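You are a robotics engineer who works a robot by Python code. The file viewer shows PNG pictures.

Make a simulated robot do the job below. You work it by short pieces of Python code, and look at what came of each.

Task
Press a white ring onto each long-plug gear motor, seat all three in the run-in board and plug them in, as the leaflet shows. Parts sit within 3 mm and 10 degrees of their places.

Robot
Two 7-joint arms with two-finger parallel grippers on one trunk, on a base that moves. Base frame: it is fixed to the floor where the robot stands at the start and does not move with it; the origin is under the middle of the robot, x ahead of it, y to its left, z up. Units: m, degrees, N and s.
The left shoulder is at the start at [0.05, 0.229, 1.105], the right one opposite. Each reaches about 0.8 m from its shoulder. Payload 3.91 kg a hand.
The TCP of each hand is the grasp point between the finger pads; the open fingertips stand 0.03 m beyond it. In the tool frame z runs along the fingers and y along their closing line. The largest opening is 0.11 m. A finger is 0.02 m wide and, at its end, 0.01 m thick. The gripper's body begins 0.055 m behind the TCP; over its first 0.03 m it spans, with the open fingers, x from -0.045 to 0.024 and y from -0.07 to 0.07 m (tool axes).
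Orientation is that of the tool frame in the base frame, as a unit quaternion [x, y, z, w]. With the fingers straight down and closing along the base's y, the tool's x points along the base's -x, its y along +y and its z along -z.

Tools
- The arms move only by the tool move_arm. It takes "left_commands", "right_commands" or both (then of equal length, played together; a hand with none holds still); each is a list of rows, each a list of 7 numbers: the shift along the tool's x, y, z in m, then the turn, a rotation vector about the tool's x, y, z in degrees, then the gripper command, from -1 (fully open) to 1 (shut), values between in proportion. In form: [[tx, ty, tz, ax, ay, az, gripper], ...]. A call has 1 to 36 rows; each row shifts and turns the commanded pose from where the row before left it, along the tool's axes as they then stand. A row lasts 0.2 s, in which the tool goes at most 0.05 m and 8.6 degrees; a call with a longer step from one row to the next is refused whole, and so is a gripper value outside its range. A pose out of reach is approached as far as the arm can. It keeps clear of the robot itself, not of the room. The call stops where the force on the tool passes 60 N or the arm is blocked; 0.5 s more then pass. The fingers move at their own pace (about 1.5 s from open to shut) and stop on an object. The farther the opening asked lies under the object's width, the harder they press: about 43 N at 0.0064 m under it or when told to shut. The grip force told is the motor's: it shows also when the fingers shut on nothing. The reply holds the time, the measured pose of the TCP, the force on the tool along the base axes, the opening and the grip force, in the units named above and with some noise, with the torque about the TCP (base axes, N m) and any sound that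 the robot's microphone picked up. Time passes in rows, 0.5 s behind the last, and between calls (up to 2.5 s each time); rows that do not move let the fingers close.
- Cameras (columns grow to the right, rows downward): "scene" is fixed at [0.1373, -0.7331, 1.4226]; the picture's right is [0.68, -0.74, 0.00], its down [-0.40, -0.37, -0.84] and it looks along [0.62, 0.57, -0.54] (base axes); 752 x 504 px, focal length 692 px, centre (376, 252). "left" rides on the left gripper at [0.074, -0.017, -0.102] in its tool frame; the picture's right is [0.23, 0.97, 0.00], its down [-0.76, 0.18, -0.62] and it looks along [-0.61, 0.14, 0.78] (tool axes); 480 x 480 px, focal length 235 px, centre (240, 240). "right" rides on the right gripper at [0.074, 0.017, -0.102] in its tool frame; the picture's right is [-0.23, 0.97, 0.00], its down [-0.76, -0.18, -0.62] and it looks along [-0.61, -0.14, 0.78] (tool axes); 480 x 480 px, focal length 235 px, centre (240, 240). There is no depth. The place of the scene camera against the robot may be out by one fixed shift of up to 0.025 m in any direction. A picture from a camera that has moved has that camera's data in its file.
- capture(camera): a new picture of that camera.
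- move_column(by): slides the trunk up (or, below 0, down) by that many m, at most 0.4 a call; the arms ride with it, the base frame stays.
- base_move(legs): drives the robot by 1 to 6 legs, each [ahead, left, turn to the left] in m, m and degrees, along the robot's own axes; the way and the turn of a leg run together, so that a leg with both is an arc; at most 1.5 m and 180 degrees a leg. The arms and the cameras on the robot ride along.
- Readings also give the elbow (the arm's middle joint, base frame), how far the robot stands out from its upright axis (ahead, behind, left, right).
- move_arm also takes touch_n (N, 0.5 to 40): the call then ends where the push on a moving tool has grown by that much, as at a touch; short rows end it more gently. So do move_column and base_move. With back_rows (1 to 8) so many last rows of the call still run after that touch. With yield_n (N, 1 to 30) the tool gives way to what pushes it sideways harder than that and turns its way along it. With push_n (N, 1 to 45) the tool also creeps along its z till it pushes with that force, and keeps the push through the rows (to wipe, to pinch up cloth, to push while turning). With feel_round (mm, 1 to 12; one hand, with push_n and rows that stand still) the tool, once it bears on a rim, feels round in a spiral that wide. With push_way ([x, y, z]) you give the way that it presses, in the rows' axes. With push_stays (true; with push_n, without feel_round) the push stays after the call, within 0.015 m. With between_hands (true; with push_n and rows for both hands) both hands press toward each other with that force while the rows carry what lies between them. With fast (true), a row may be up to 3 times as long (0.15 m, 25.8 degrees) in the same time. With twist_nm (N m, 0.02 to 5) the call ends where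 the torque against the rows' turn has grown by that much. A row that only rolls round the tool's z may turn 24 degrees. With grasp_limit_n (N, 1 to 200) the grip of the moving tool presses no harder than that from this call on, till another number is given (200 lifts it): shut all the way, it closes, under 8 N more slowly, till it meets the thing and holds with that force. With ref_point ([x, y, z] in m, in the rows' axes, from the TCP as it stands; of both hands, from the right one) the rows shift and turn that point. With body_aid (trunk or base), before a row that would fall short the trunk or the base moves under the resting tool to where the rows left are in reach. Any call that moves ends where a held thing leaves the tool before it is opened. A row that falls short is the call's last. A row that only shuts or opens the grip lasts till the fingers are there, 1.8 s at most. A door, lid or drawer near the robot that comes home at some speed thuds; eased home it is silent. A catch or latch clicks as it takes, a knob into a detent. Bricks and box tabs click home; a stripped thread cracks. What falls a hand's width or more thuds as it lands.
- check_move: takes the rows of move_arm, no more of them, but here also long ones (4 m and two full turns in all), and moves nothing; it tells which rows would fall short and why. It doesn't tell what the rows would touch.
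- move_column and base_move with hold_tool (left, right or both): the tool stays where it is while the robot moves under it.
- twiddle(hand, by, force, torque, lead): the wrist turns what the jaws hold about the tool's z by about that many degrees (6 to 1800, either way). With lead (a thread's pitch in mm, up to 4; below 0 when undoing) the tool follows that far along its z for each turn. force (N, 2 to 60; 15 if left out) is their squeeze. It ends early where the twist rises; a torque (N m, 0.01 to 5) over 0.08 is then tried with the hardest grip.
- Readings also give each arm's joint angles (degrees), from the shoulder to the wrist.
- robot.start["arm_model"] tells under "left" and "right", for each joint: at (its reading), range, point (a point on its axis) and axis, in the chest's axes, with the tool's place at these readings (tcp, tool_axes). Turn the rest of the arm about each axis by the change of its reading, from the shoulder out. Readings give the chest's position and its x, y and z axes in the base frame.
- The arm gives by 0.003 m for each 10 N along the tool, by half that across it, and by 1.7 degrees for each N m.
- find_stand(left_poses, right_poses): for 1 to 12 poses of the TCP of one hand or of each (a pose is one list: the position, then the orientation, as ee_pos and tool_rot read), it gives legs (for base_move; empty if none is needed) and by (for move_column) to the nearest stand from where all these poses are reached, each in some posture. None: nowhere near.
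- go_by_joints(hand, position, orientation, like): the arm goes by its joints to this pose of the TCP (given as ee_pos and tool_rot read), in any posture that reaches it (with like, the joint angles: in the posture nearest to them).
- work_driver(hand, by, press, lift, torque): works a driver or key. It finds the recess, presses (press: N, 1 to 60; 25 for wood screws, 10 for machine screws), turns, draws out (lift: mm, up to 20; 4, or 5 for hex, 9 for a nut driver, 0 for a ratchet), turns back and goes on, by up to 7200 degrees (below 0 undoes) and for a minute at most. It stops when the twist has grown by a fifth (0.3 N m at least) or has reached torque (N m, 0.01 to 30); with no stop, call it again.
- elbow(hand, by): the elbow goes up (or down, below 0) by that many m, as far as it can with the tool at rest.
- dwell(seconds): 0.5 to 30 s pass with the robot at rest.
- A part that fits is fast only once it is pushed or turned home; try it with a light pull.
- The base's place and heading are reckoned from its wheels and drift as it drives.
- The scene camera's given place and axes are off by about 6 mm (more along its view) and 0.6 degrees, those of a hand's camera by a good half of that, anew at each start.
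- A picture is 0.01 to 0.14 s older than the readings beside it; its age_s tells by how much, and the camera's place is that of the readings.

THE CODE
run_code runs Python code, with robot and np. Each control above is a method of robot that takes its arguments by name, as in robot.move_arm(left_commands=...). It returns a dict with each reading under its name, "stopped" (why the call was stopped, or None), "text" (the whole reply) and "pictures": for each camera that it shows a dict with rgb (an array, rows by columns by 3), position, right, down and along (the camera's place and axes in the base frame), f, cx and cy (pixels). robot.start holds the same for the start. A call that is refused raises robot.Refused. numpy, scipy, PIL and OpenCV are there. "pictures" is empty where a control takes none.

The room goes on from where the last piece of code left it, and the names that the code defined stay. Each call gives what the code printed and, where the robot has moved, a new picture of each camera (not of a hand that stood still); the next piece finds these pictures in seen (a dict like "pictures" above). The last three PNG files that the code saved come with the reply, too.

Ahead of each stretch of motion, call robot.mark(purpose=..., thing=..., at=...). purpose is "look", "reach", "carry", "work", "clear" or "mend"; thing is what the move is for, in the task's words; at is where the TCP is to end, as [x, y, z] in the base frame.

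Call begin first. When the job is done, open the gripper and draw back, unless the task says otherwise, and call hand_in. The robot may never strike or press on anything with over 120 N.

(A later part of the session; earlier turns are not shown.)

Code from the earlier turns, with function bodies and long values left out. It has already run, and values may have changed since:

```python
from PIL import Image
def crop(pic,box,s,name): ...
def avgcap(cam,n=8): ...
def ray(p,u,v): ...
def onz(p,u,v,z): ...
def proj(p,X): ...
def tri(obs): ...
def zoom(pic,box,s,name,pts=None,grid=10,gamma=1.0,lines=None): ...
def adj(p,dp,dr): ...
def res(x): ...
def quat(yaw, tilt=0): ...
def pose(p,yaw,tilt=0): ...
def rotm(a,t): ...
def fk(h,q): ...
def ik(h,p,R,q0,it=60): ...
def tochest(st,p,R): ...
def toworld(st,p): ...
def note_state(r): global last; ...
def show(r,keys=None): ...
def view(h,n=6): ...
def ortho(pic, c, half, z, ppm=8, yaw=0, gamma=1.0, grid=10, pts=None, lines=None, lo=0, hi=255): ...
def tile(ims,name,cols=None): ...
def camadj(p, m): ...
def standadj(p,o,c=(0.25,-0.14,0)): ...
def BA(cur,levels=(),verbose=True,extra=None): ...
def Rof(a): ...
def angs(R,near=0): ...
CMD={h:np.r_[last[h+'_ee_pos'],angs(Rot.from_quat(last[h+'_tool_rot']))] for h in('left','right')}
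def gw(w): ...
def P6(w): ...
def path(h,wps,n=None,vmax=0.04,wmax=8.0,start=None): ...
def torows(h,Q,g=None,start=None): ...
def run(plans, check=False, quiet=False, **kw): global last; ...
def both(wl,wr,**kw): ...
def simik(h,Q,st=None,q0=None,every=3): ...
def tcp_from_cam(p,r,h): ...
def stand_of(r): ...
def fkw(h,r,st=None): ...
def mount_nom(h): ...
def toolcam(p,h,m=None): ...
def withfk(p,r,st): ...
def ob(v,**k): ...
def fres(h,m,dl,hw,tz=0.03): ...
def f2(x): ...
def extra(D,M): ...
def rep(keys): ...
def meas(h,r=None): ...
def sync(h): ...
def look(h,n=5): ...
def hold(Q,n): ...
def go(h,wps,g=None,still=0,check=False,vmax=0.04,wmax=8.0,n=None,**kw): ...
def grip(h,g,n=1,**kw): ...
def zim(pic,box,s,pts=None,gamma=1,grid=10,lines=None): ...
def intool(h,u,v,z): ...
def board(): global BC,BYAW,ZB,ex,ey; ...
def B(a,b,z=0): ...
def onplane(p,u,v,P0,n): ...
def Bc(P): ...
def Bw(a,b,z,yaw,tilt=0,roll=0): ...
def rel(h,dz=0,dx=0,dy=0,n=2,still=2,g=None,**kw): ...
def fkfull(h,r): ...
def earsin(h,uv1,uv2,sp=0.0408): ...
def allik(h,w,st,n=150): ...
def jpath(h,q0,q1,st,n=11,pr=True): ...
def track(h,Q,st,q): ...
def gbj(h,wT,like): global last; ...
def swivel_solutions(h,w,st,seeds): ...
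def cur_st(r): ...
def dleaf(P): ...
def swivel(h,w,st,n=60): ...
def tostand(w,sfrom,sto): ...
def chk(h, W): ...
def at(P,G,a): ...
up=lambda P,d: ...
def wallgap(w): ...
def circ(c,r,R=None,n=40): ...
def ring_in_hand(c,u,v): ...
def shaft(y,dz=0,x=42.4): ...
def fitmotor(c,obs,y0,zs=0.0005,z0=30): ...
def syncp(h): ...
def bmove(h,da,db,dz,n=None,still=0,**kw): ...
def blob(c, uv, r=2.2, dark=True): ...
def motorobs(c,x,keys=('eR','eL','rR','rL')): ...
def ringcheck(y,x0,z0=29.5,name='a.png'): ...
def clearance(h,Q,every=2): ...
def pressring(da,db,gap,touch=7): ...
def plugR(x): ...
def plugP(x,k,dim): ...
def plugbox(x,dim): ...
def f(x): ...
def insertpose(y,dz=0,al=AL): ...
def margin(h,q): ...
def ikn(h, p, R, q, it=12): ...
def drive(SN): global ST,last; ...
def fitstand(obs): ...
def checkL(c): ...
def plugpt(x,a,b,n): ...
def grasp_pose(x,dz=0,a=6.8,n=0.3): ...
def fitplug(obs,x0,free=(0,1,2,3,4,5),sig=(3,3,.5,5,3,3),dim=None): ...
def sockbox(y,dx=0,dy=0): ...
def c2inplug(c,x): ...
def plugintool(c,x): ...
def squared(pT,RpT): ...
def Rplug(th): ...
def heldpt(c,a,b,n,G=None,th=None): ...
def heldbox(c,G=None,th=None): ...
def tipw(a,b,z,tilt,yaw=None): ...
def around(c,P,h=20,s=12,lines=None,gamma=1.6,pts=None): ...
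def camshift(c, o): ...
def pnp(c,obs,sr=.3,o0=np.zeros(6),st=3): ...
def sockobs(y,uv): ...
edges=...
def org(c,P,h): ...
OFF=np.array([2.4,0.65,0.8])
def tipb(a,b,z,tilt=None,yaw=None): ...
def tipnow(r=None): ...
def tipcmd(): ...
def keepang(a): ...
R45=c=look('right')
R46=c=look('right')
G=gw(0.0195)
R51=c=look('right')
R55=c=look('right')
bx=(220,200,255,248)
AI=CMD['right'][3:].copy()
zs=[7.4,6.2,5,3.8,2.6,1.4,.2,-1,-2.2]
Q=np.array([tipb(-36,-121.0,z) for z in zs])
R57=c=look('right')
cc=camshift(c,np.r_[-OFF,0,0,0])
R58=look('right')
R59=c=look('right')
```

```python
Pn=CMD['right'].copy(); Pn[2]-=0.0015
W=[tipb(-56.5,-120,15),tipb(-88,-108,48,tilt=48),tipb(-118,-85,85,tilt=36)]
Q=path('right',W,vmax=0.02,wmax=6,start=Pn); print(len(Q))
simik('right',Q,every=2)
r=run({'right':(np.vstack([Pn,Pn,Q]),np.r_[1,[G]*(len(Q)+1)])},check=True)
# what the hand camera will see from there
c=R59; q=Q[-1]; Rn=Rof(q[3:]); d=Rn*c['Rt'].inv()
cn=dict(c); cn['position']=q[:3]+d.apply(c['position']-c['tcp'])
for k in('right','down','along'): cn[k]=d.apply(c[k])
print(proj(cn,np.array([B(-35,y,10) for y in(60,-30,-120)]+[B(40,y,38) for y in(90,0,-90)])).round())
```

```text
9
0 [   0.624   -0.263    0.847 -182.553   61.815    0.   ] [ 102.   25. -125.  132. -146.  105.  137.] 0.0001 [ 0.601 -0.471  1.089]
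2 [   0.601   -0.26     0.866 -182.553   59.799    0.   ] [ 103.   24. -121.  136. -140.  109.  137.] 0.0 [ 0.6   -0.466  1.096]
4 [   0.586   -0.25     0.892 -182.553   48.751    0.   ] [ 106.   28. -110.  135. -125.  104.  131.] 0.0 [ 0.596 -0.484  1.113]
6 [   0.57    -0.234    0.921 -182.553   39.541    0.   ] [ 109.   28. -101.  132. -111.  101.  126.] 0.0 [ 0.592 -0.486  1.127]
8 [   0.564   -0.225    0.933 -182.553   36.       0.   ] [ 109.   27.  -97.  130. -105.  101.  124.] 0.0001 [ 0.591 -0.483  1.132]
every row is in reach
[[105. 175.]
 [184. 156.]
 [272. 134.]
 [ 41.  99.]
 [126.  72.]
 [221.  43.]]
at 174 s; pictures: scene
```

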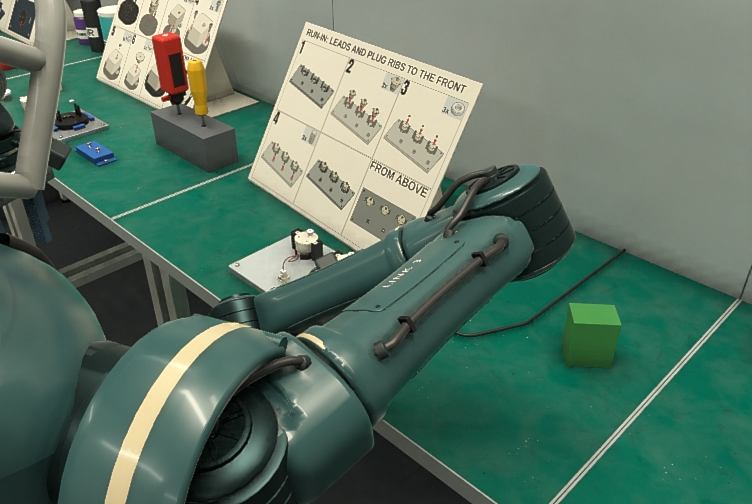

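```python
robot.mark(purpose='clear',thing='plug of the right gear motor',at=[float(v) for v in Q[-1][:3]])
g=np.r_[1,G,G,G,G,[gw(0.05)]*(len(Q)-3)]
r=run({'right':(np.vstack([Pn,Pn,Q]),g)})
R60=c=look('right',8)
zim(c,(0,10,330,230),4,gamma=1.4,grid=0).save('/tmp/a.png')
tile([around(c,B(-35,y,9),h=18,s=12,gamma=1.8) for y in(60,-30,-120)]+[around(c,B(38,y,28),h=30,s=7.2,gamma=1.8) for y in(90,0,-90)],'/tmp/b.png',3)
s=view('scene'); Image.fromarray(np.clip(s['rgb'],0,255).astype('uint8')).resize((1504,1008),Image.BICUBIC).save('/tmp/c.png')
```

```text
right rows 11 meas-cmd [ 0.27  0.87  0.09  0.27 -0.12 -0.32]
t 177.2 stopped None
right [ 0.5622 -0.2255  0.9333] ypr [177.93  35.9    0.29] F [1.0, 0.1, -1.0] M [-0.01, 0.04, 0.0] w 0.0497 gf 0.0 q [113.9, 26.2, -101.4, 129.8, -103.1, 96.9, 124.6] elb [0.5825, -0.4804, 1.153]
  | right joints allow a turn about the tool's z of: [50.0, -300.0]
at 177 s; pictures: scene, right, a.png, b.png, c.png
```

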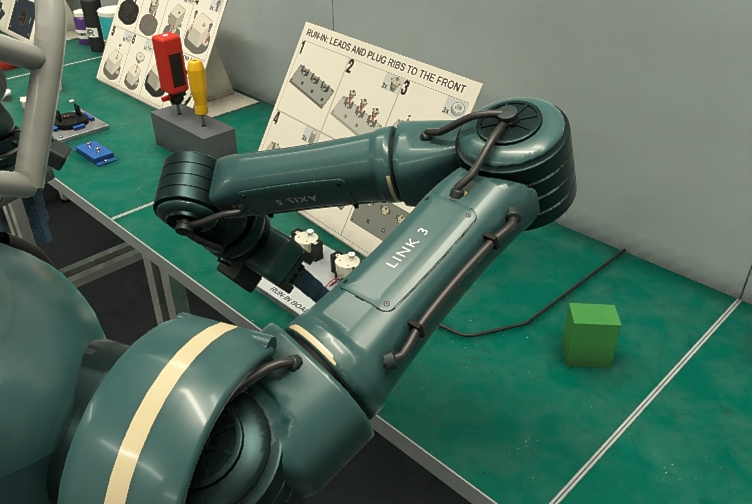

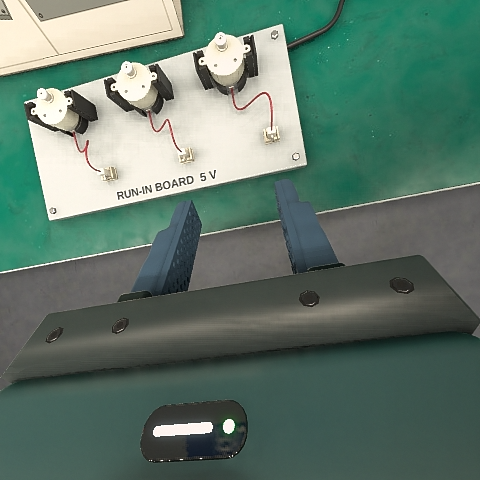

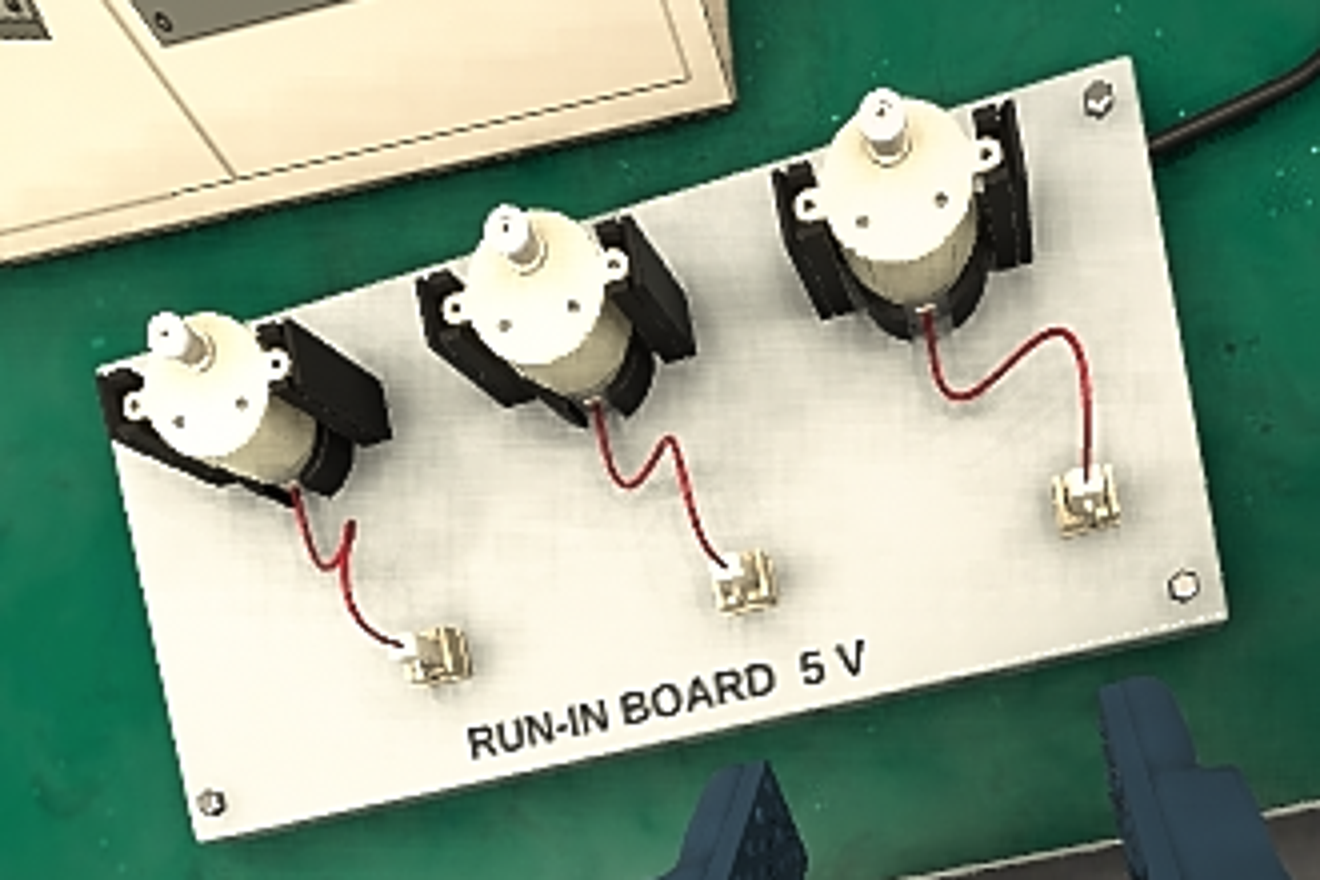

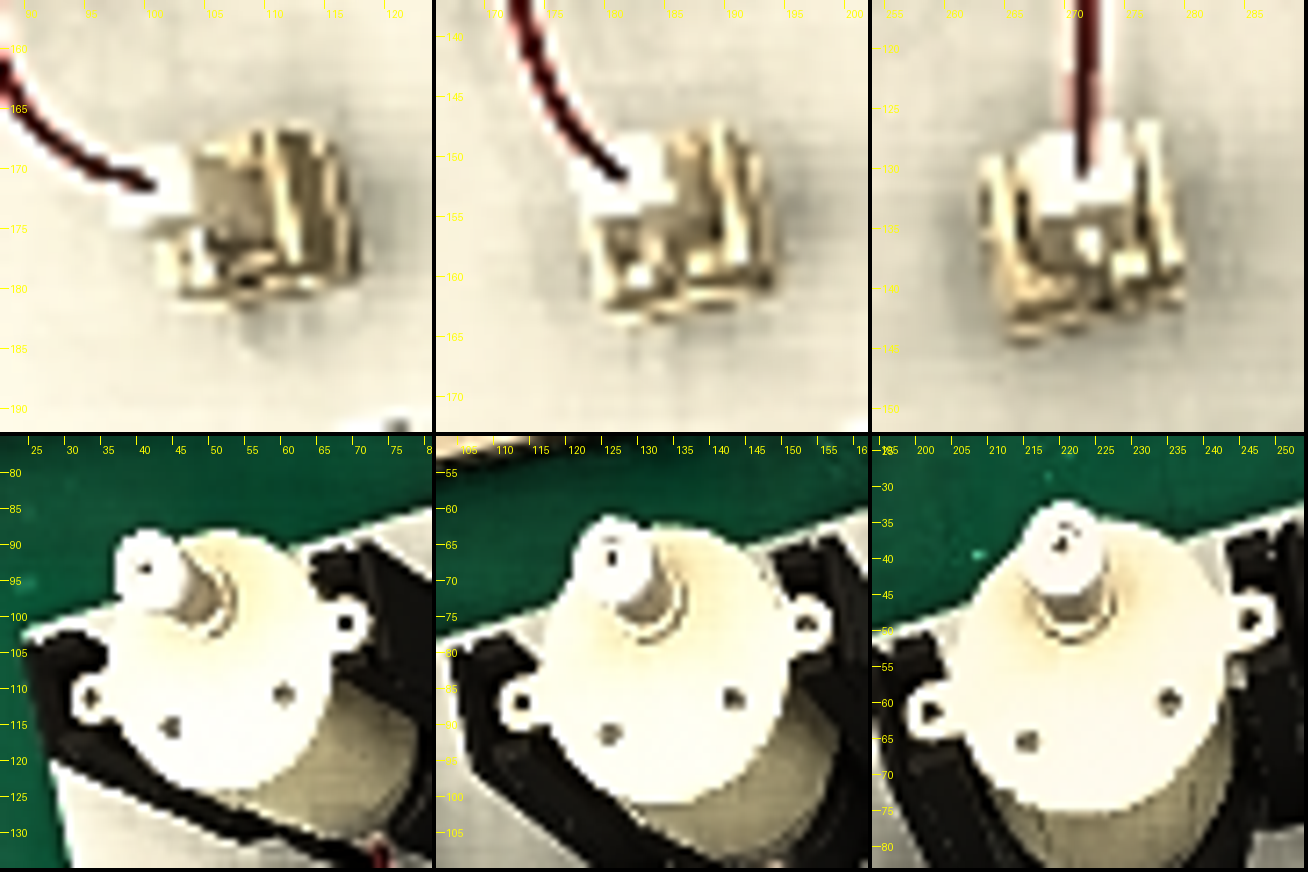

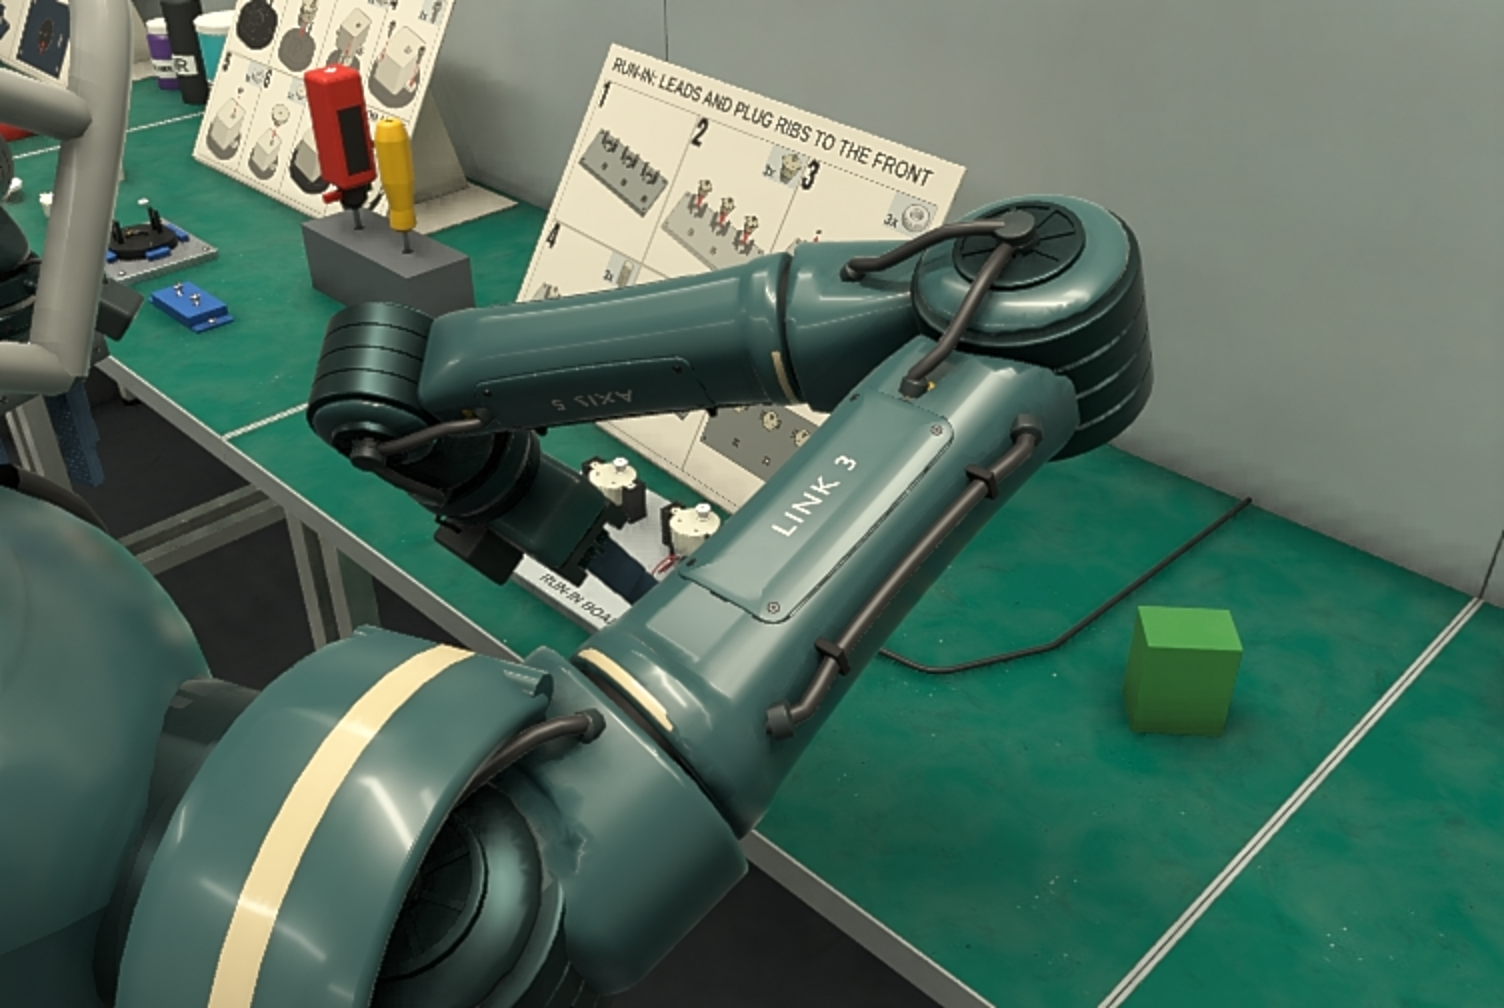

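```python
c=R60
P=lambda x,y: np.array([x/4,y/4+10])
obs=[(B(-70,150,-.5),P(196,841)),(B(-70,-150,-.5),P(1227,618)),(B(69.5,-149.5,0),P(1131,57)),(B(69.5,149.5,0),P(97,367))]
o=pnp(c,obs,sr=.3,o0=np.r_[-OFF,0,0,0]); cc=camshift(c,o)
# ear holes of the motors, read from the zooms
ears={90:[(90,698),(346,623)],0:[(521-436,702),(807-436,623)],-90:[(931-872,710),(1251-872,619)]}
for y,e in ears.items():
    og=org(c,B(38,y,28),30); uv=[og+np.array([p[0],p[1]-436])/7.2 for p in e]
    A=np.array([Bc(onz(cc,*p,ZB+.0295)) for p in uv]); d=A[0]-A[1]
    print('motor',y,'centre',A.mean(0).round(1),'ear span',np.linalg.norm(d).round(1),'yaw',np.degrees(np.arctan2(-d[0],d[1])).round(1))
rings={90:(148,568),0:(612-436,557),-90:(1063-872,541)}
for y,p in rings.items():
    og=org(c,B(38,y,28),30); print('ring',y,Bc(onz(cc,*(og+np.array([p[0],p[1]-436])/7.2),ZB+.038)).round(1))
def stood(y):
    f=lambda a,b,z:B(-35+a*2.7,y+b*3.9,z)
    return [np.array([f(a,b,16.3) for a,b in((1,1),(1,-1),(-1,-1),(-1,1),(1,1))])]+[np.array([f(a,b,7),f(a,b,16.3)]) for a in(1,-1) for b in(1,-1)]+sockbox(y)[:1]
tile([around(cc,B(-35,y,9),h=18,s=12,gamma=2.5,lines=stood(y)) for y in(60,-30,-120)],'/tmp/b.png',3)
for y,p in {60:(152,185),-30:(622-436,178),-120:(1083-872,174)}.items():
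    print('plug top',y,Bc(onz(cc,*(org(c,B(-35,y,9),18)+np.array(p)/12),ZB+.0163)).round(1))
s0=robot.start['pictures']['scene']; tile([Image.fromarray(np.asarray(s0['rgb']).astype('uint8')),Image.fromarray(np.clip(s['rgb'],0,255).astype('uint8'))],'/tmp/a.png')
```

```text
cam shift [-2.15 -0.82  1.44 -0.04 -0.18  0.32] sd [0.41 0.53 0.68 0.14 0.17 0.08] res [ 0.1  0.1  0.4  0.2 -0.5 -0.   0.  -0.2]
motor 90 centre [34.2 90.6 29.5] ear span 41.2 yaw 0.1
motor 0 centre [34.8 -0.1 29.5] ear span 41.3 yaw -0.8
motor -90 centre [ 35.  -89.5  29.5] ear span 41.4 yaw -0.4
ring 90 [42.2 90.2 38. ]
ring 0 [43.  -0.2 38. ]
ring -90 [ 43.6 -89.6  38. ]
plug top 60 [-35.2  60.9  16.3]
plug top -30 [-35.  -29.5  16.3]
plug top -120 [ -35.3 -120.1   16.3]
at 177 s; pictures: b.png, a.png
```

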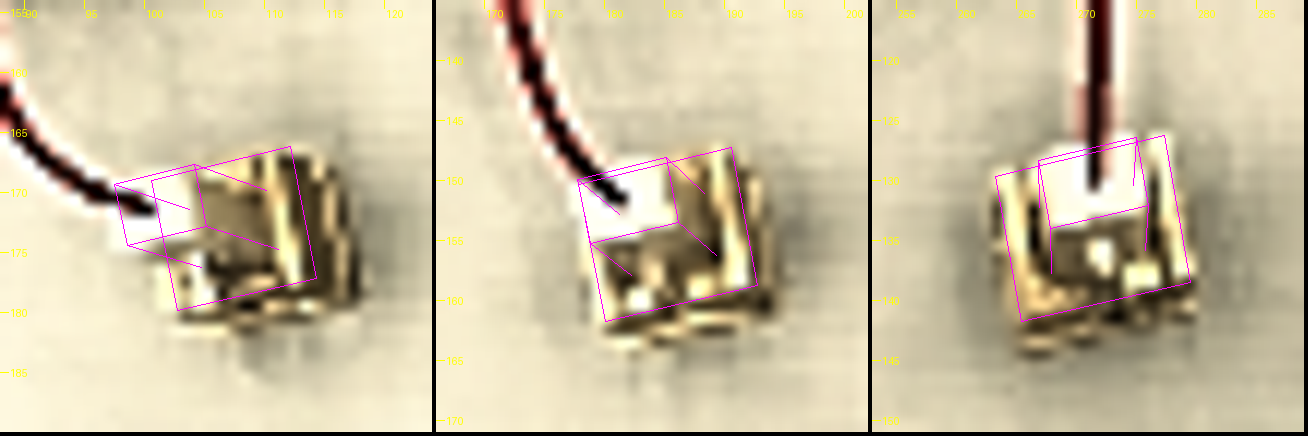

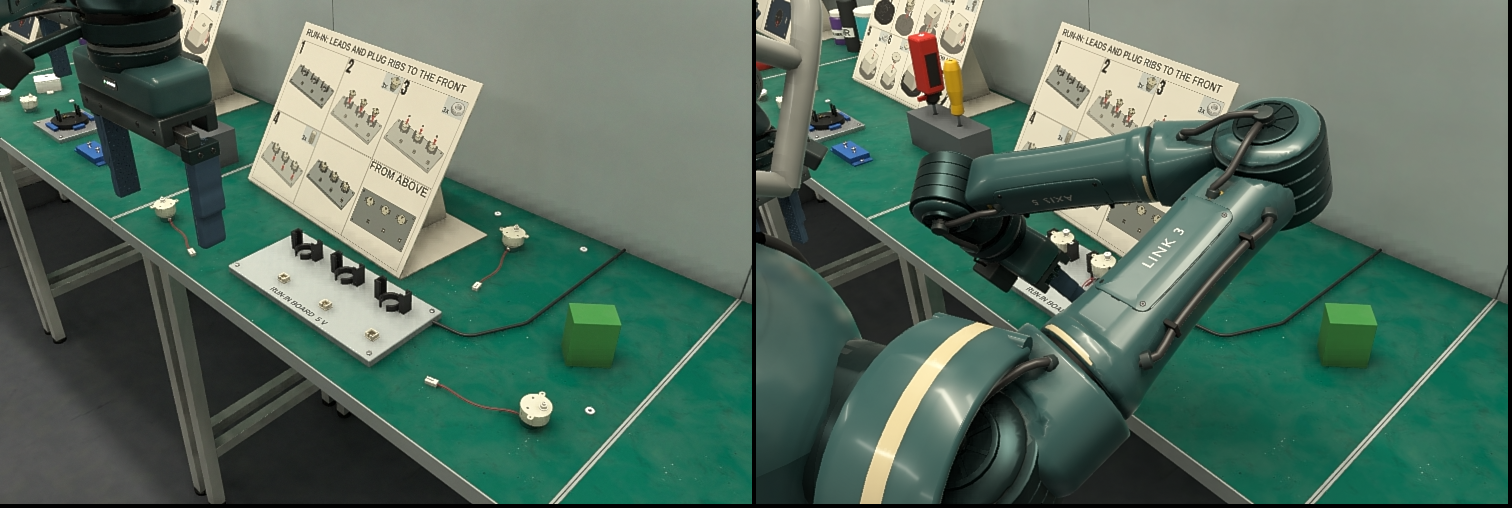

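Request:
hand_in()

```text
Handed in.
```

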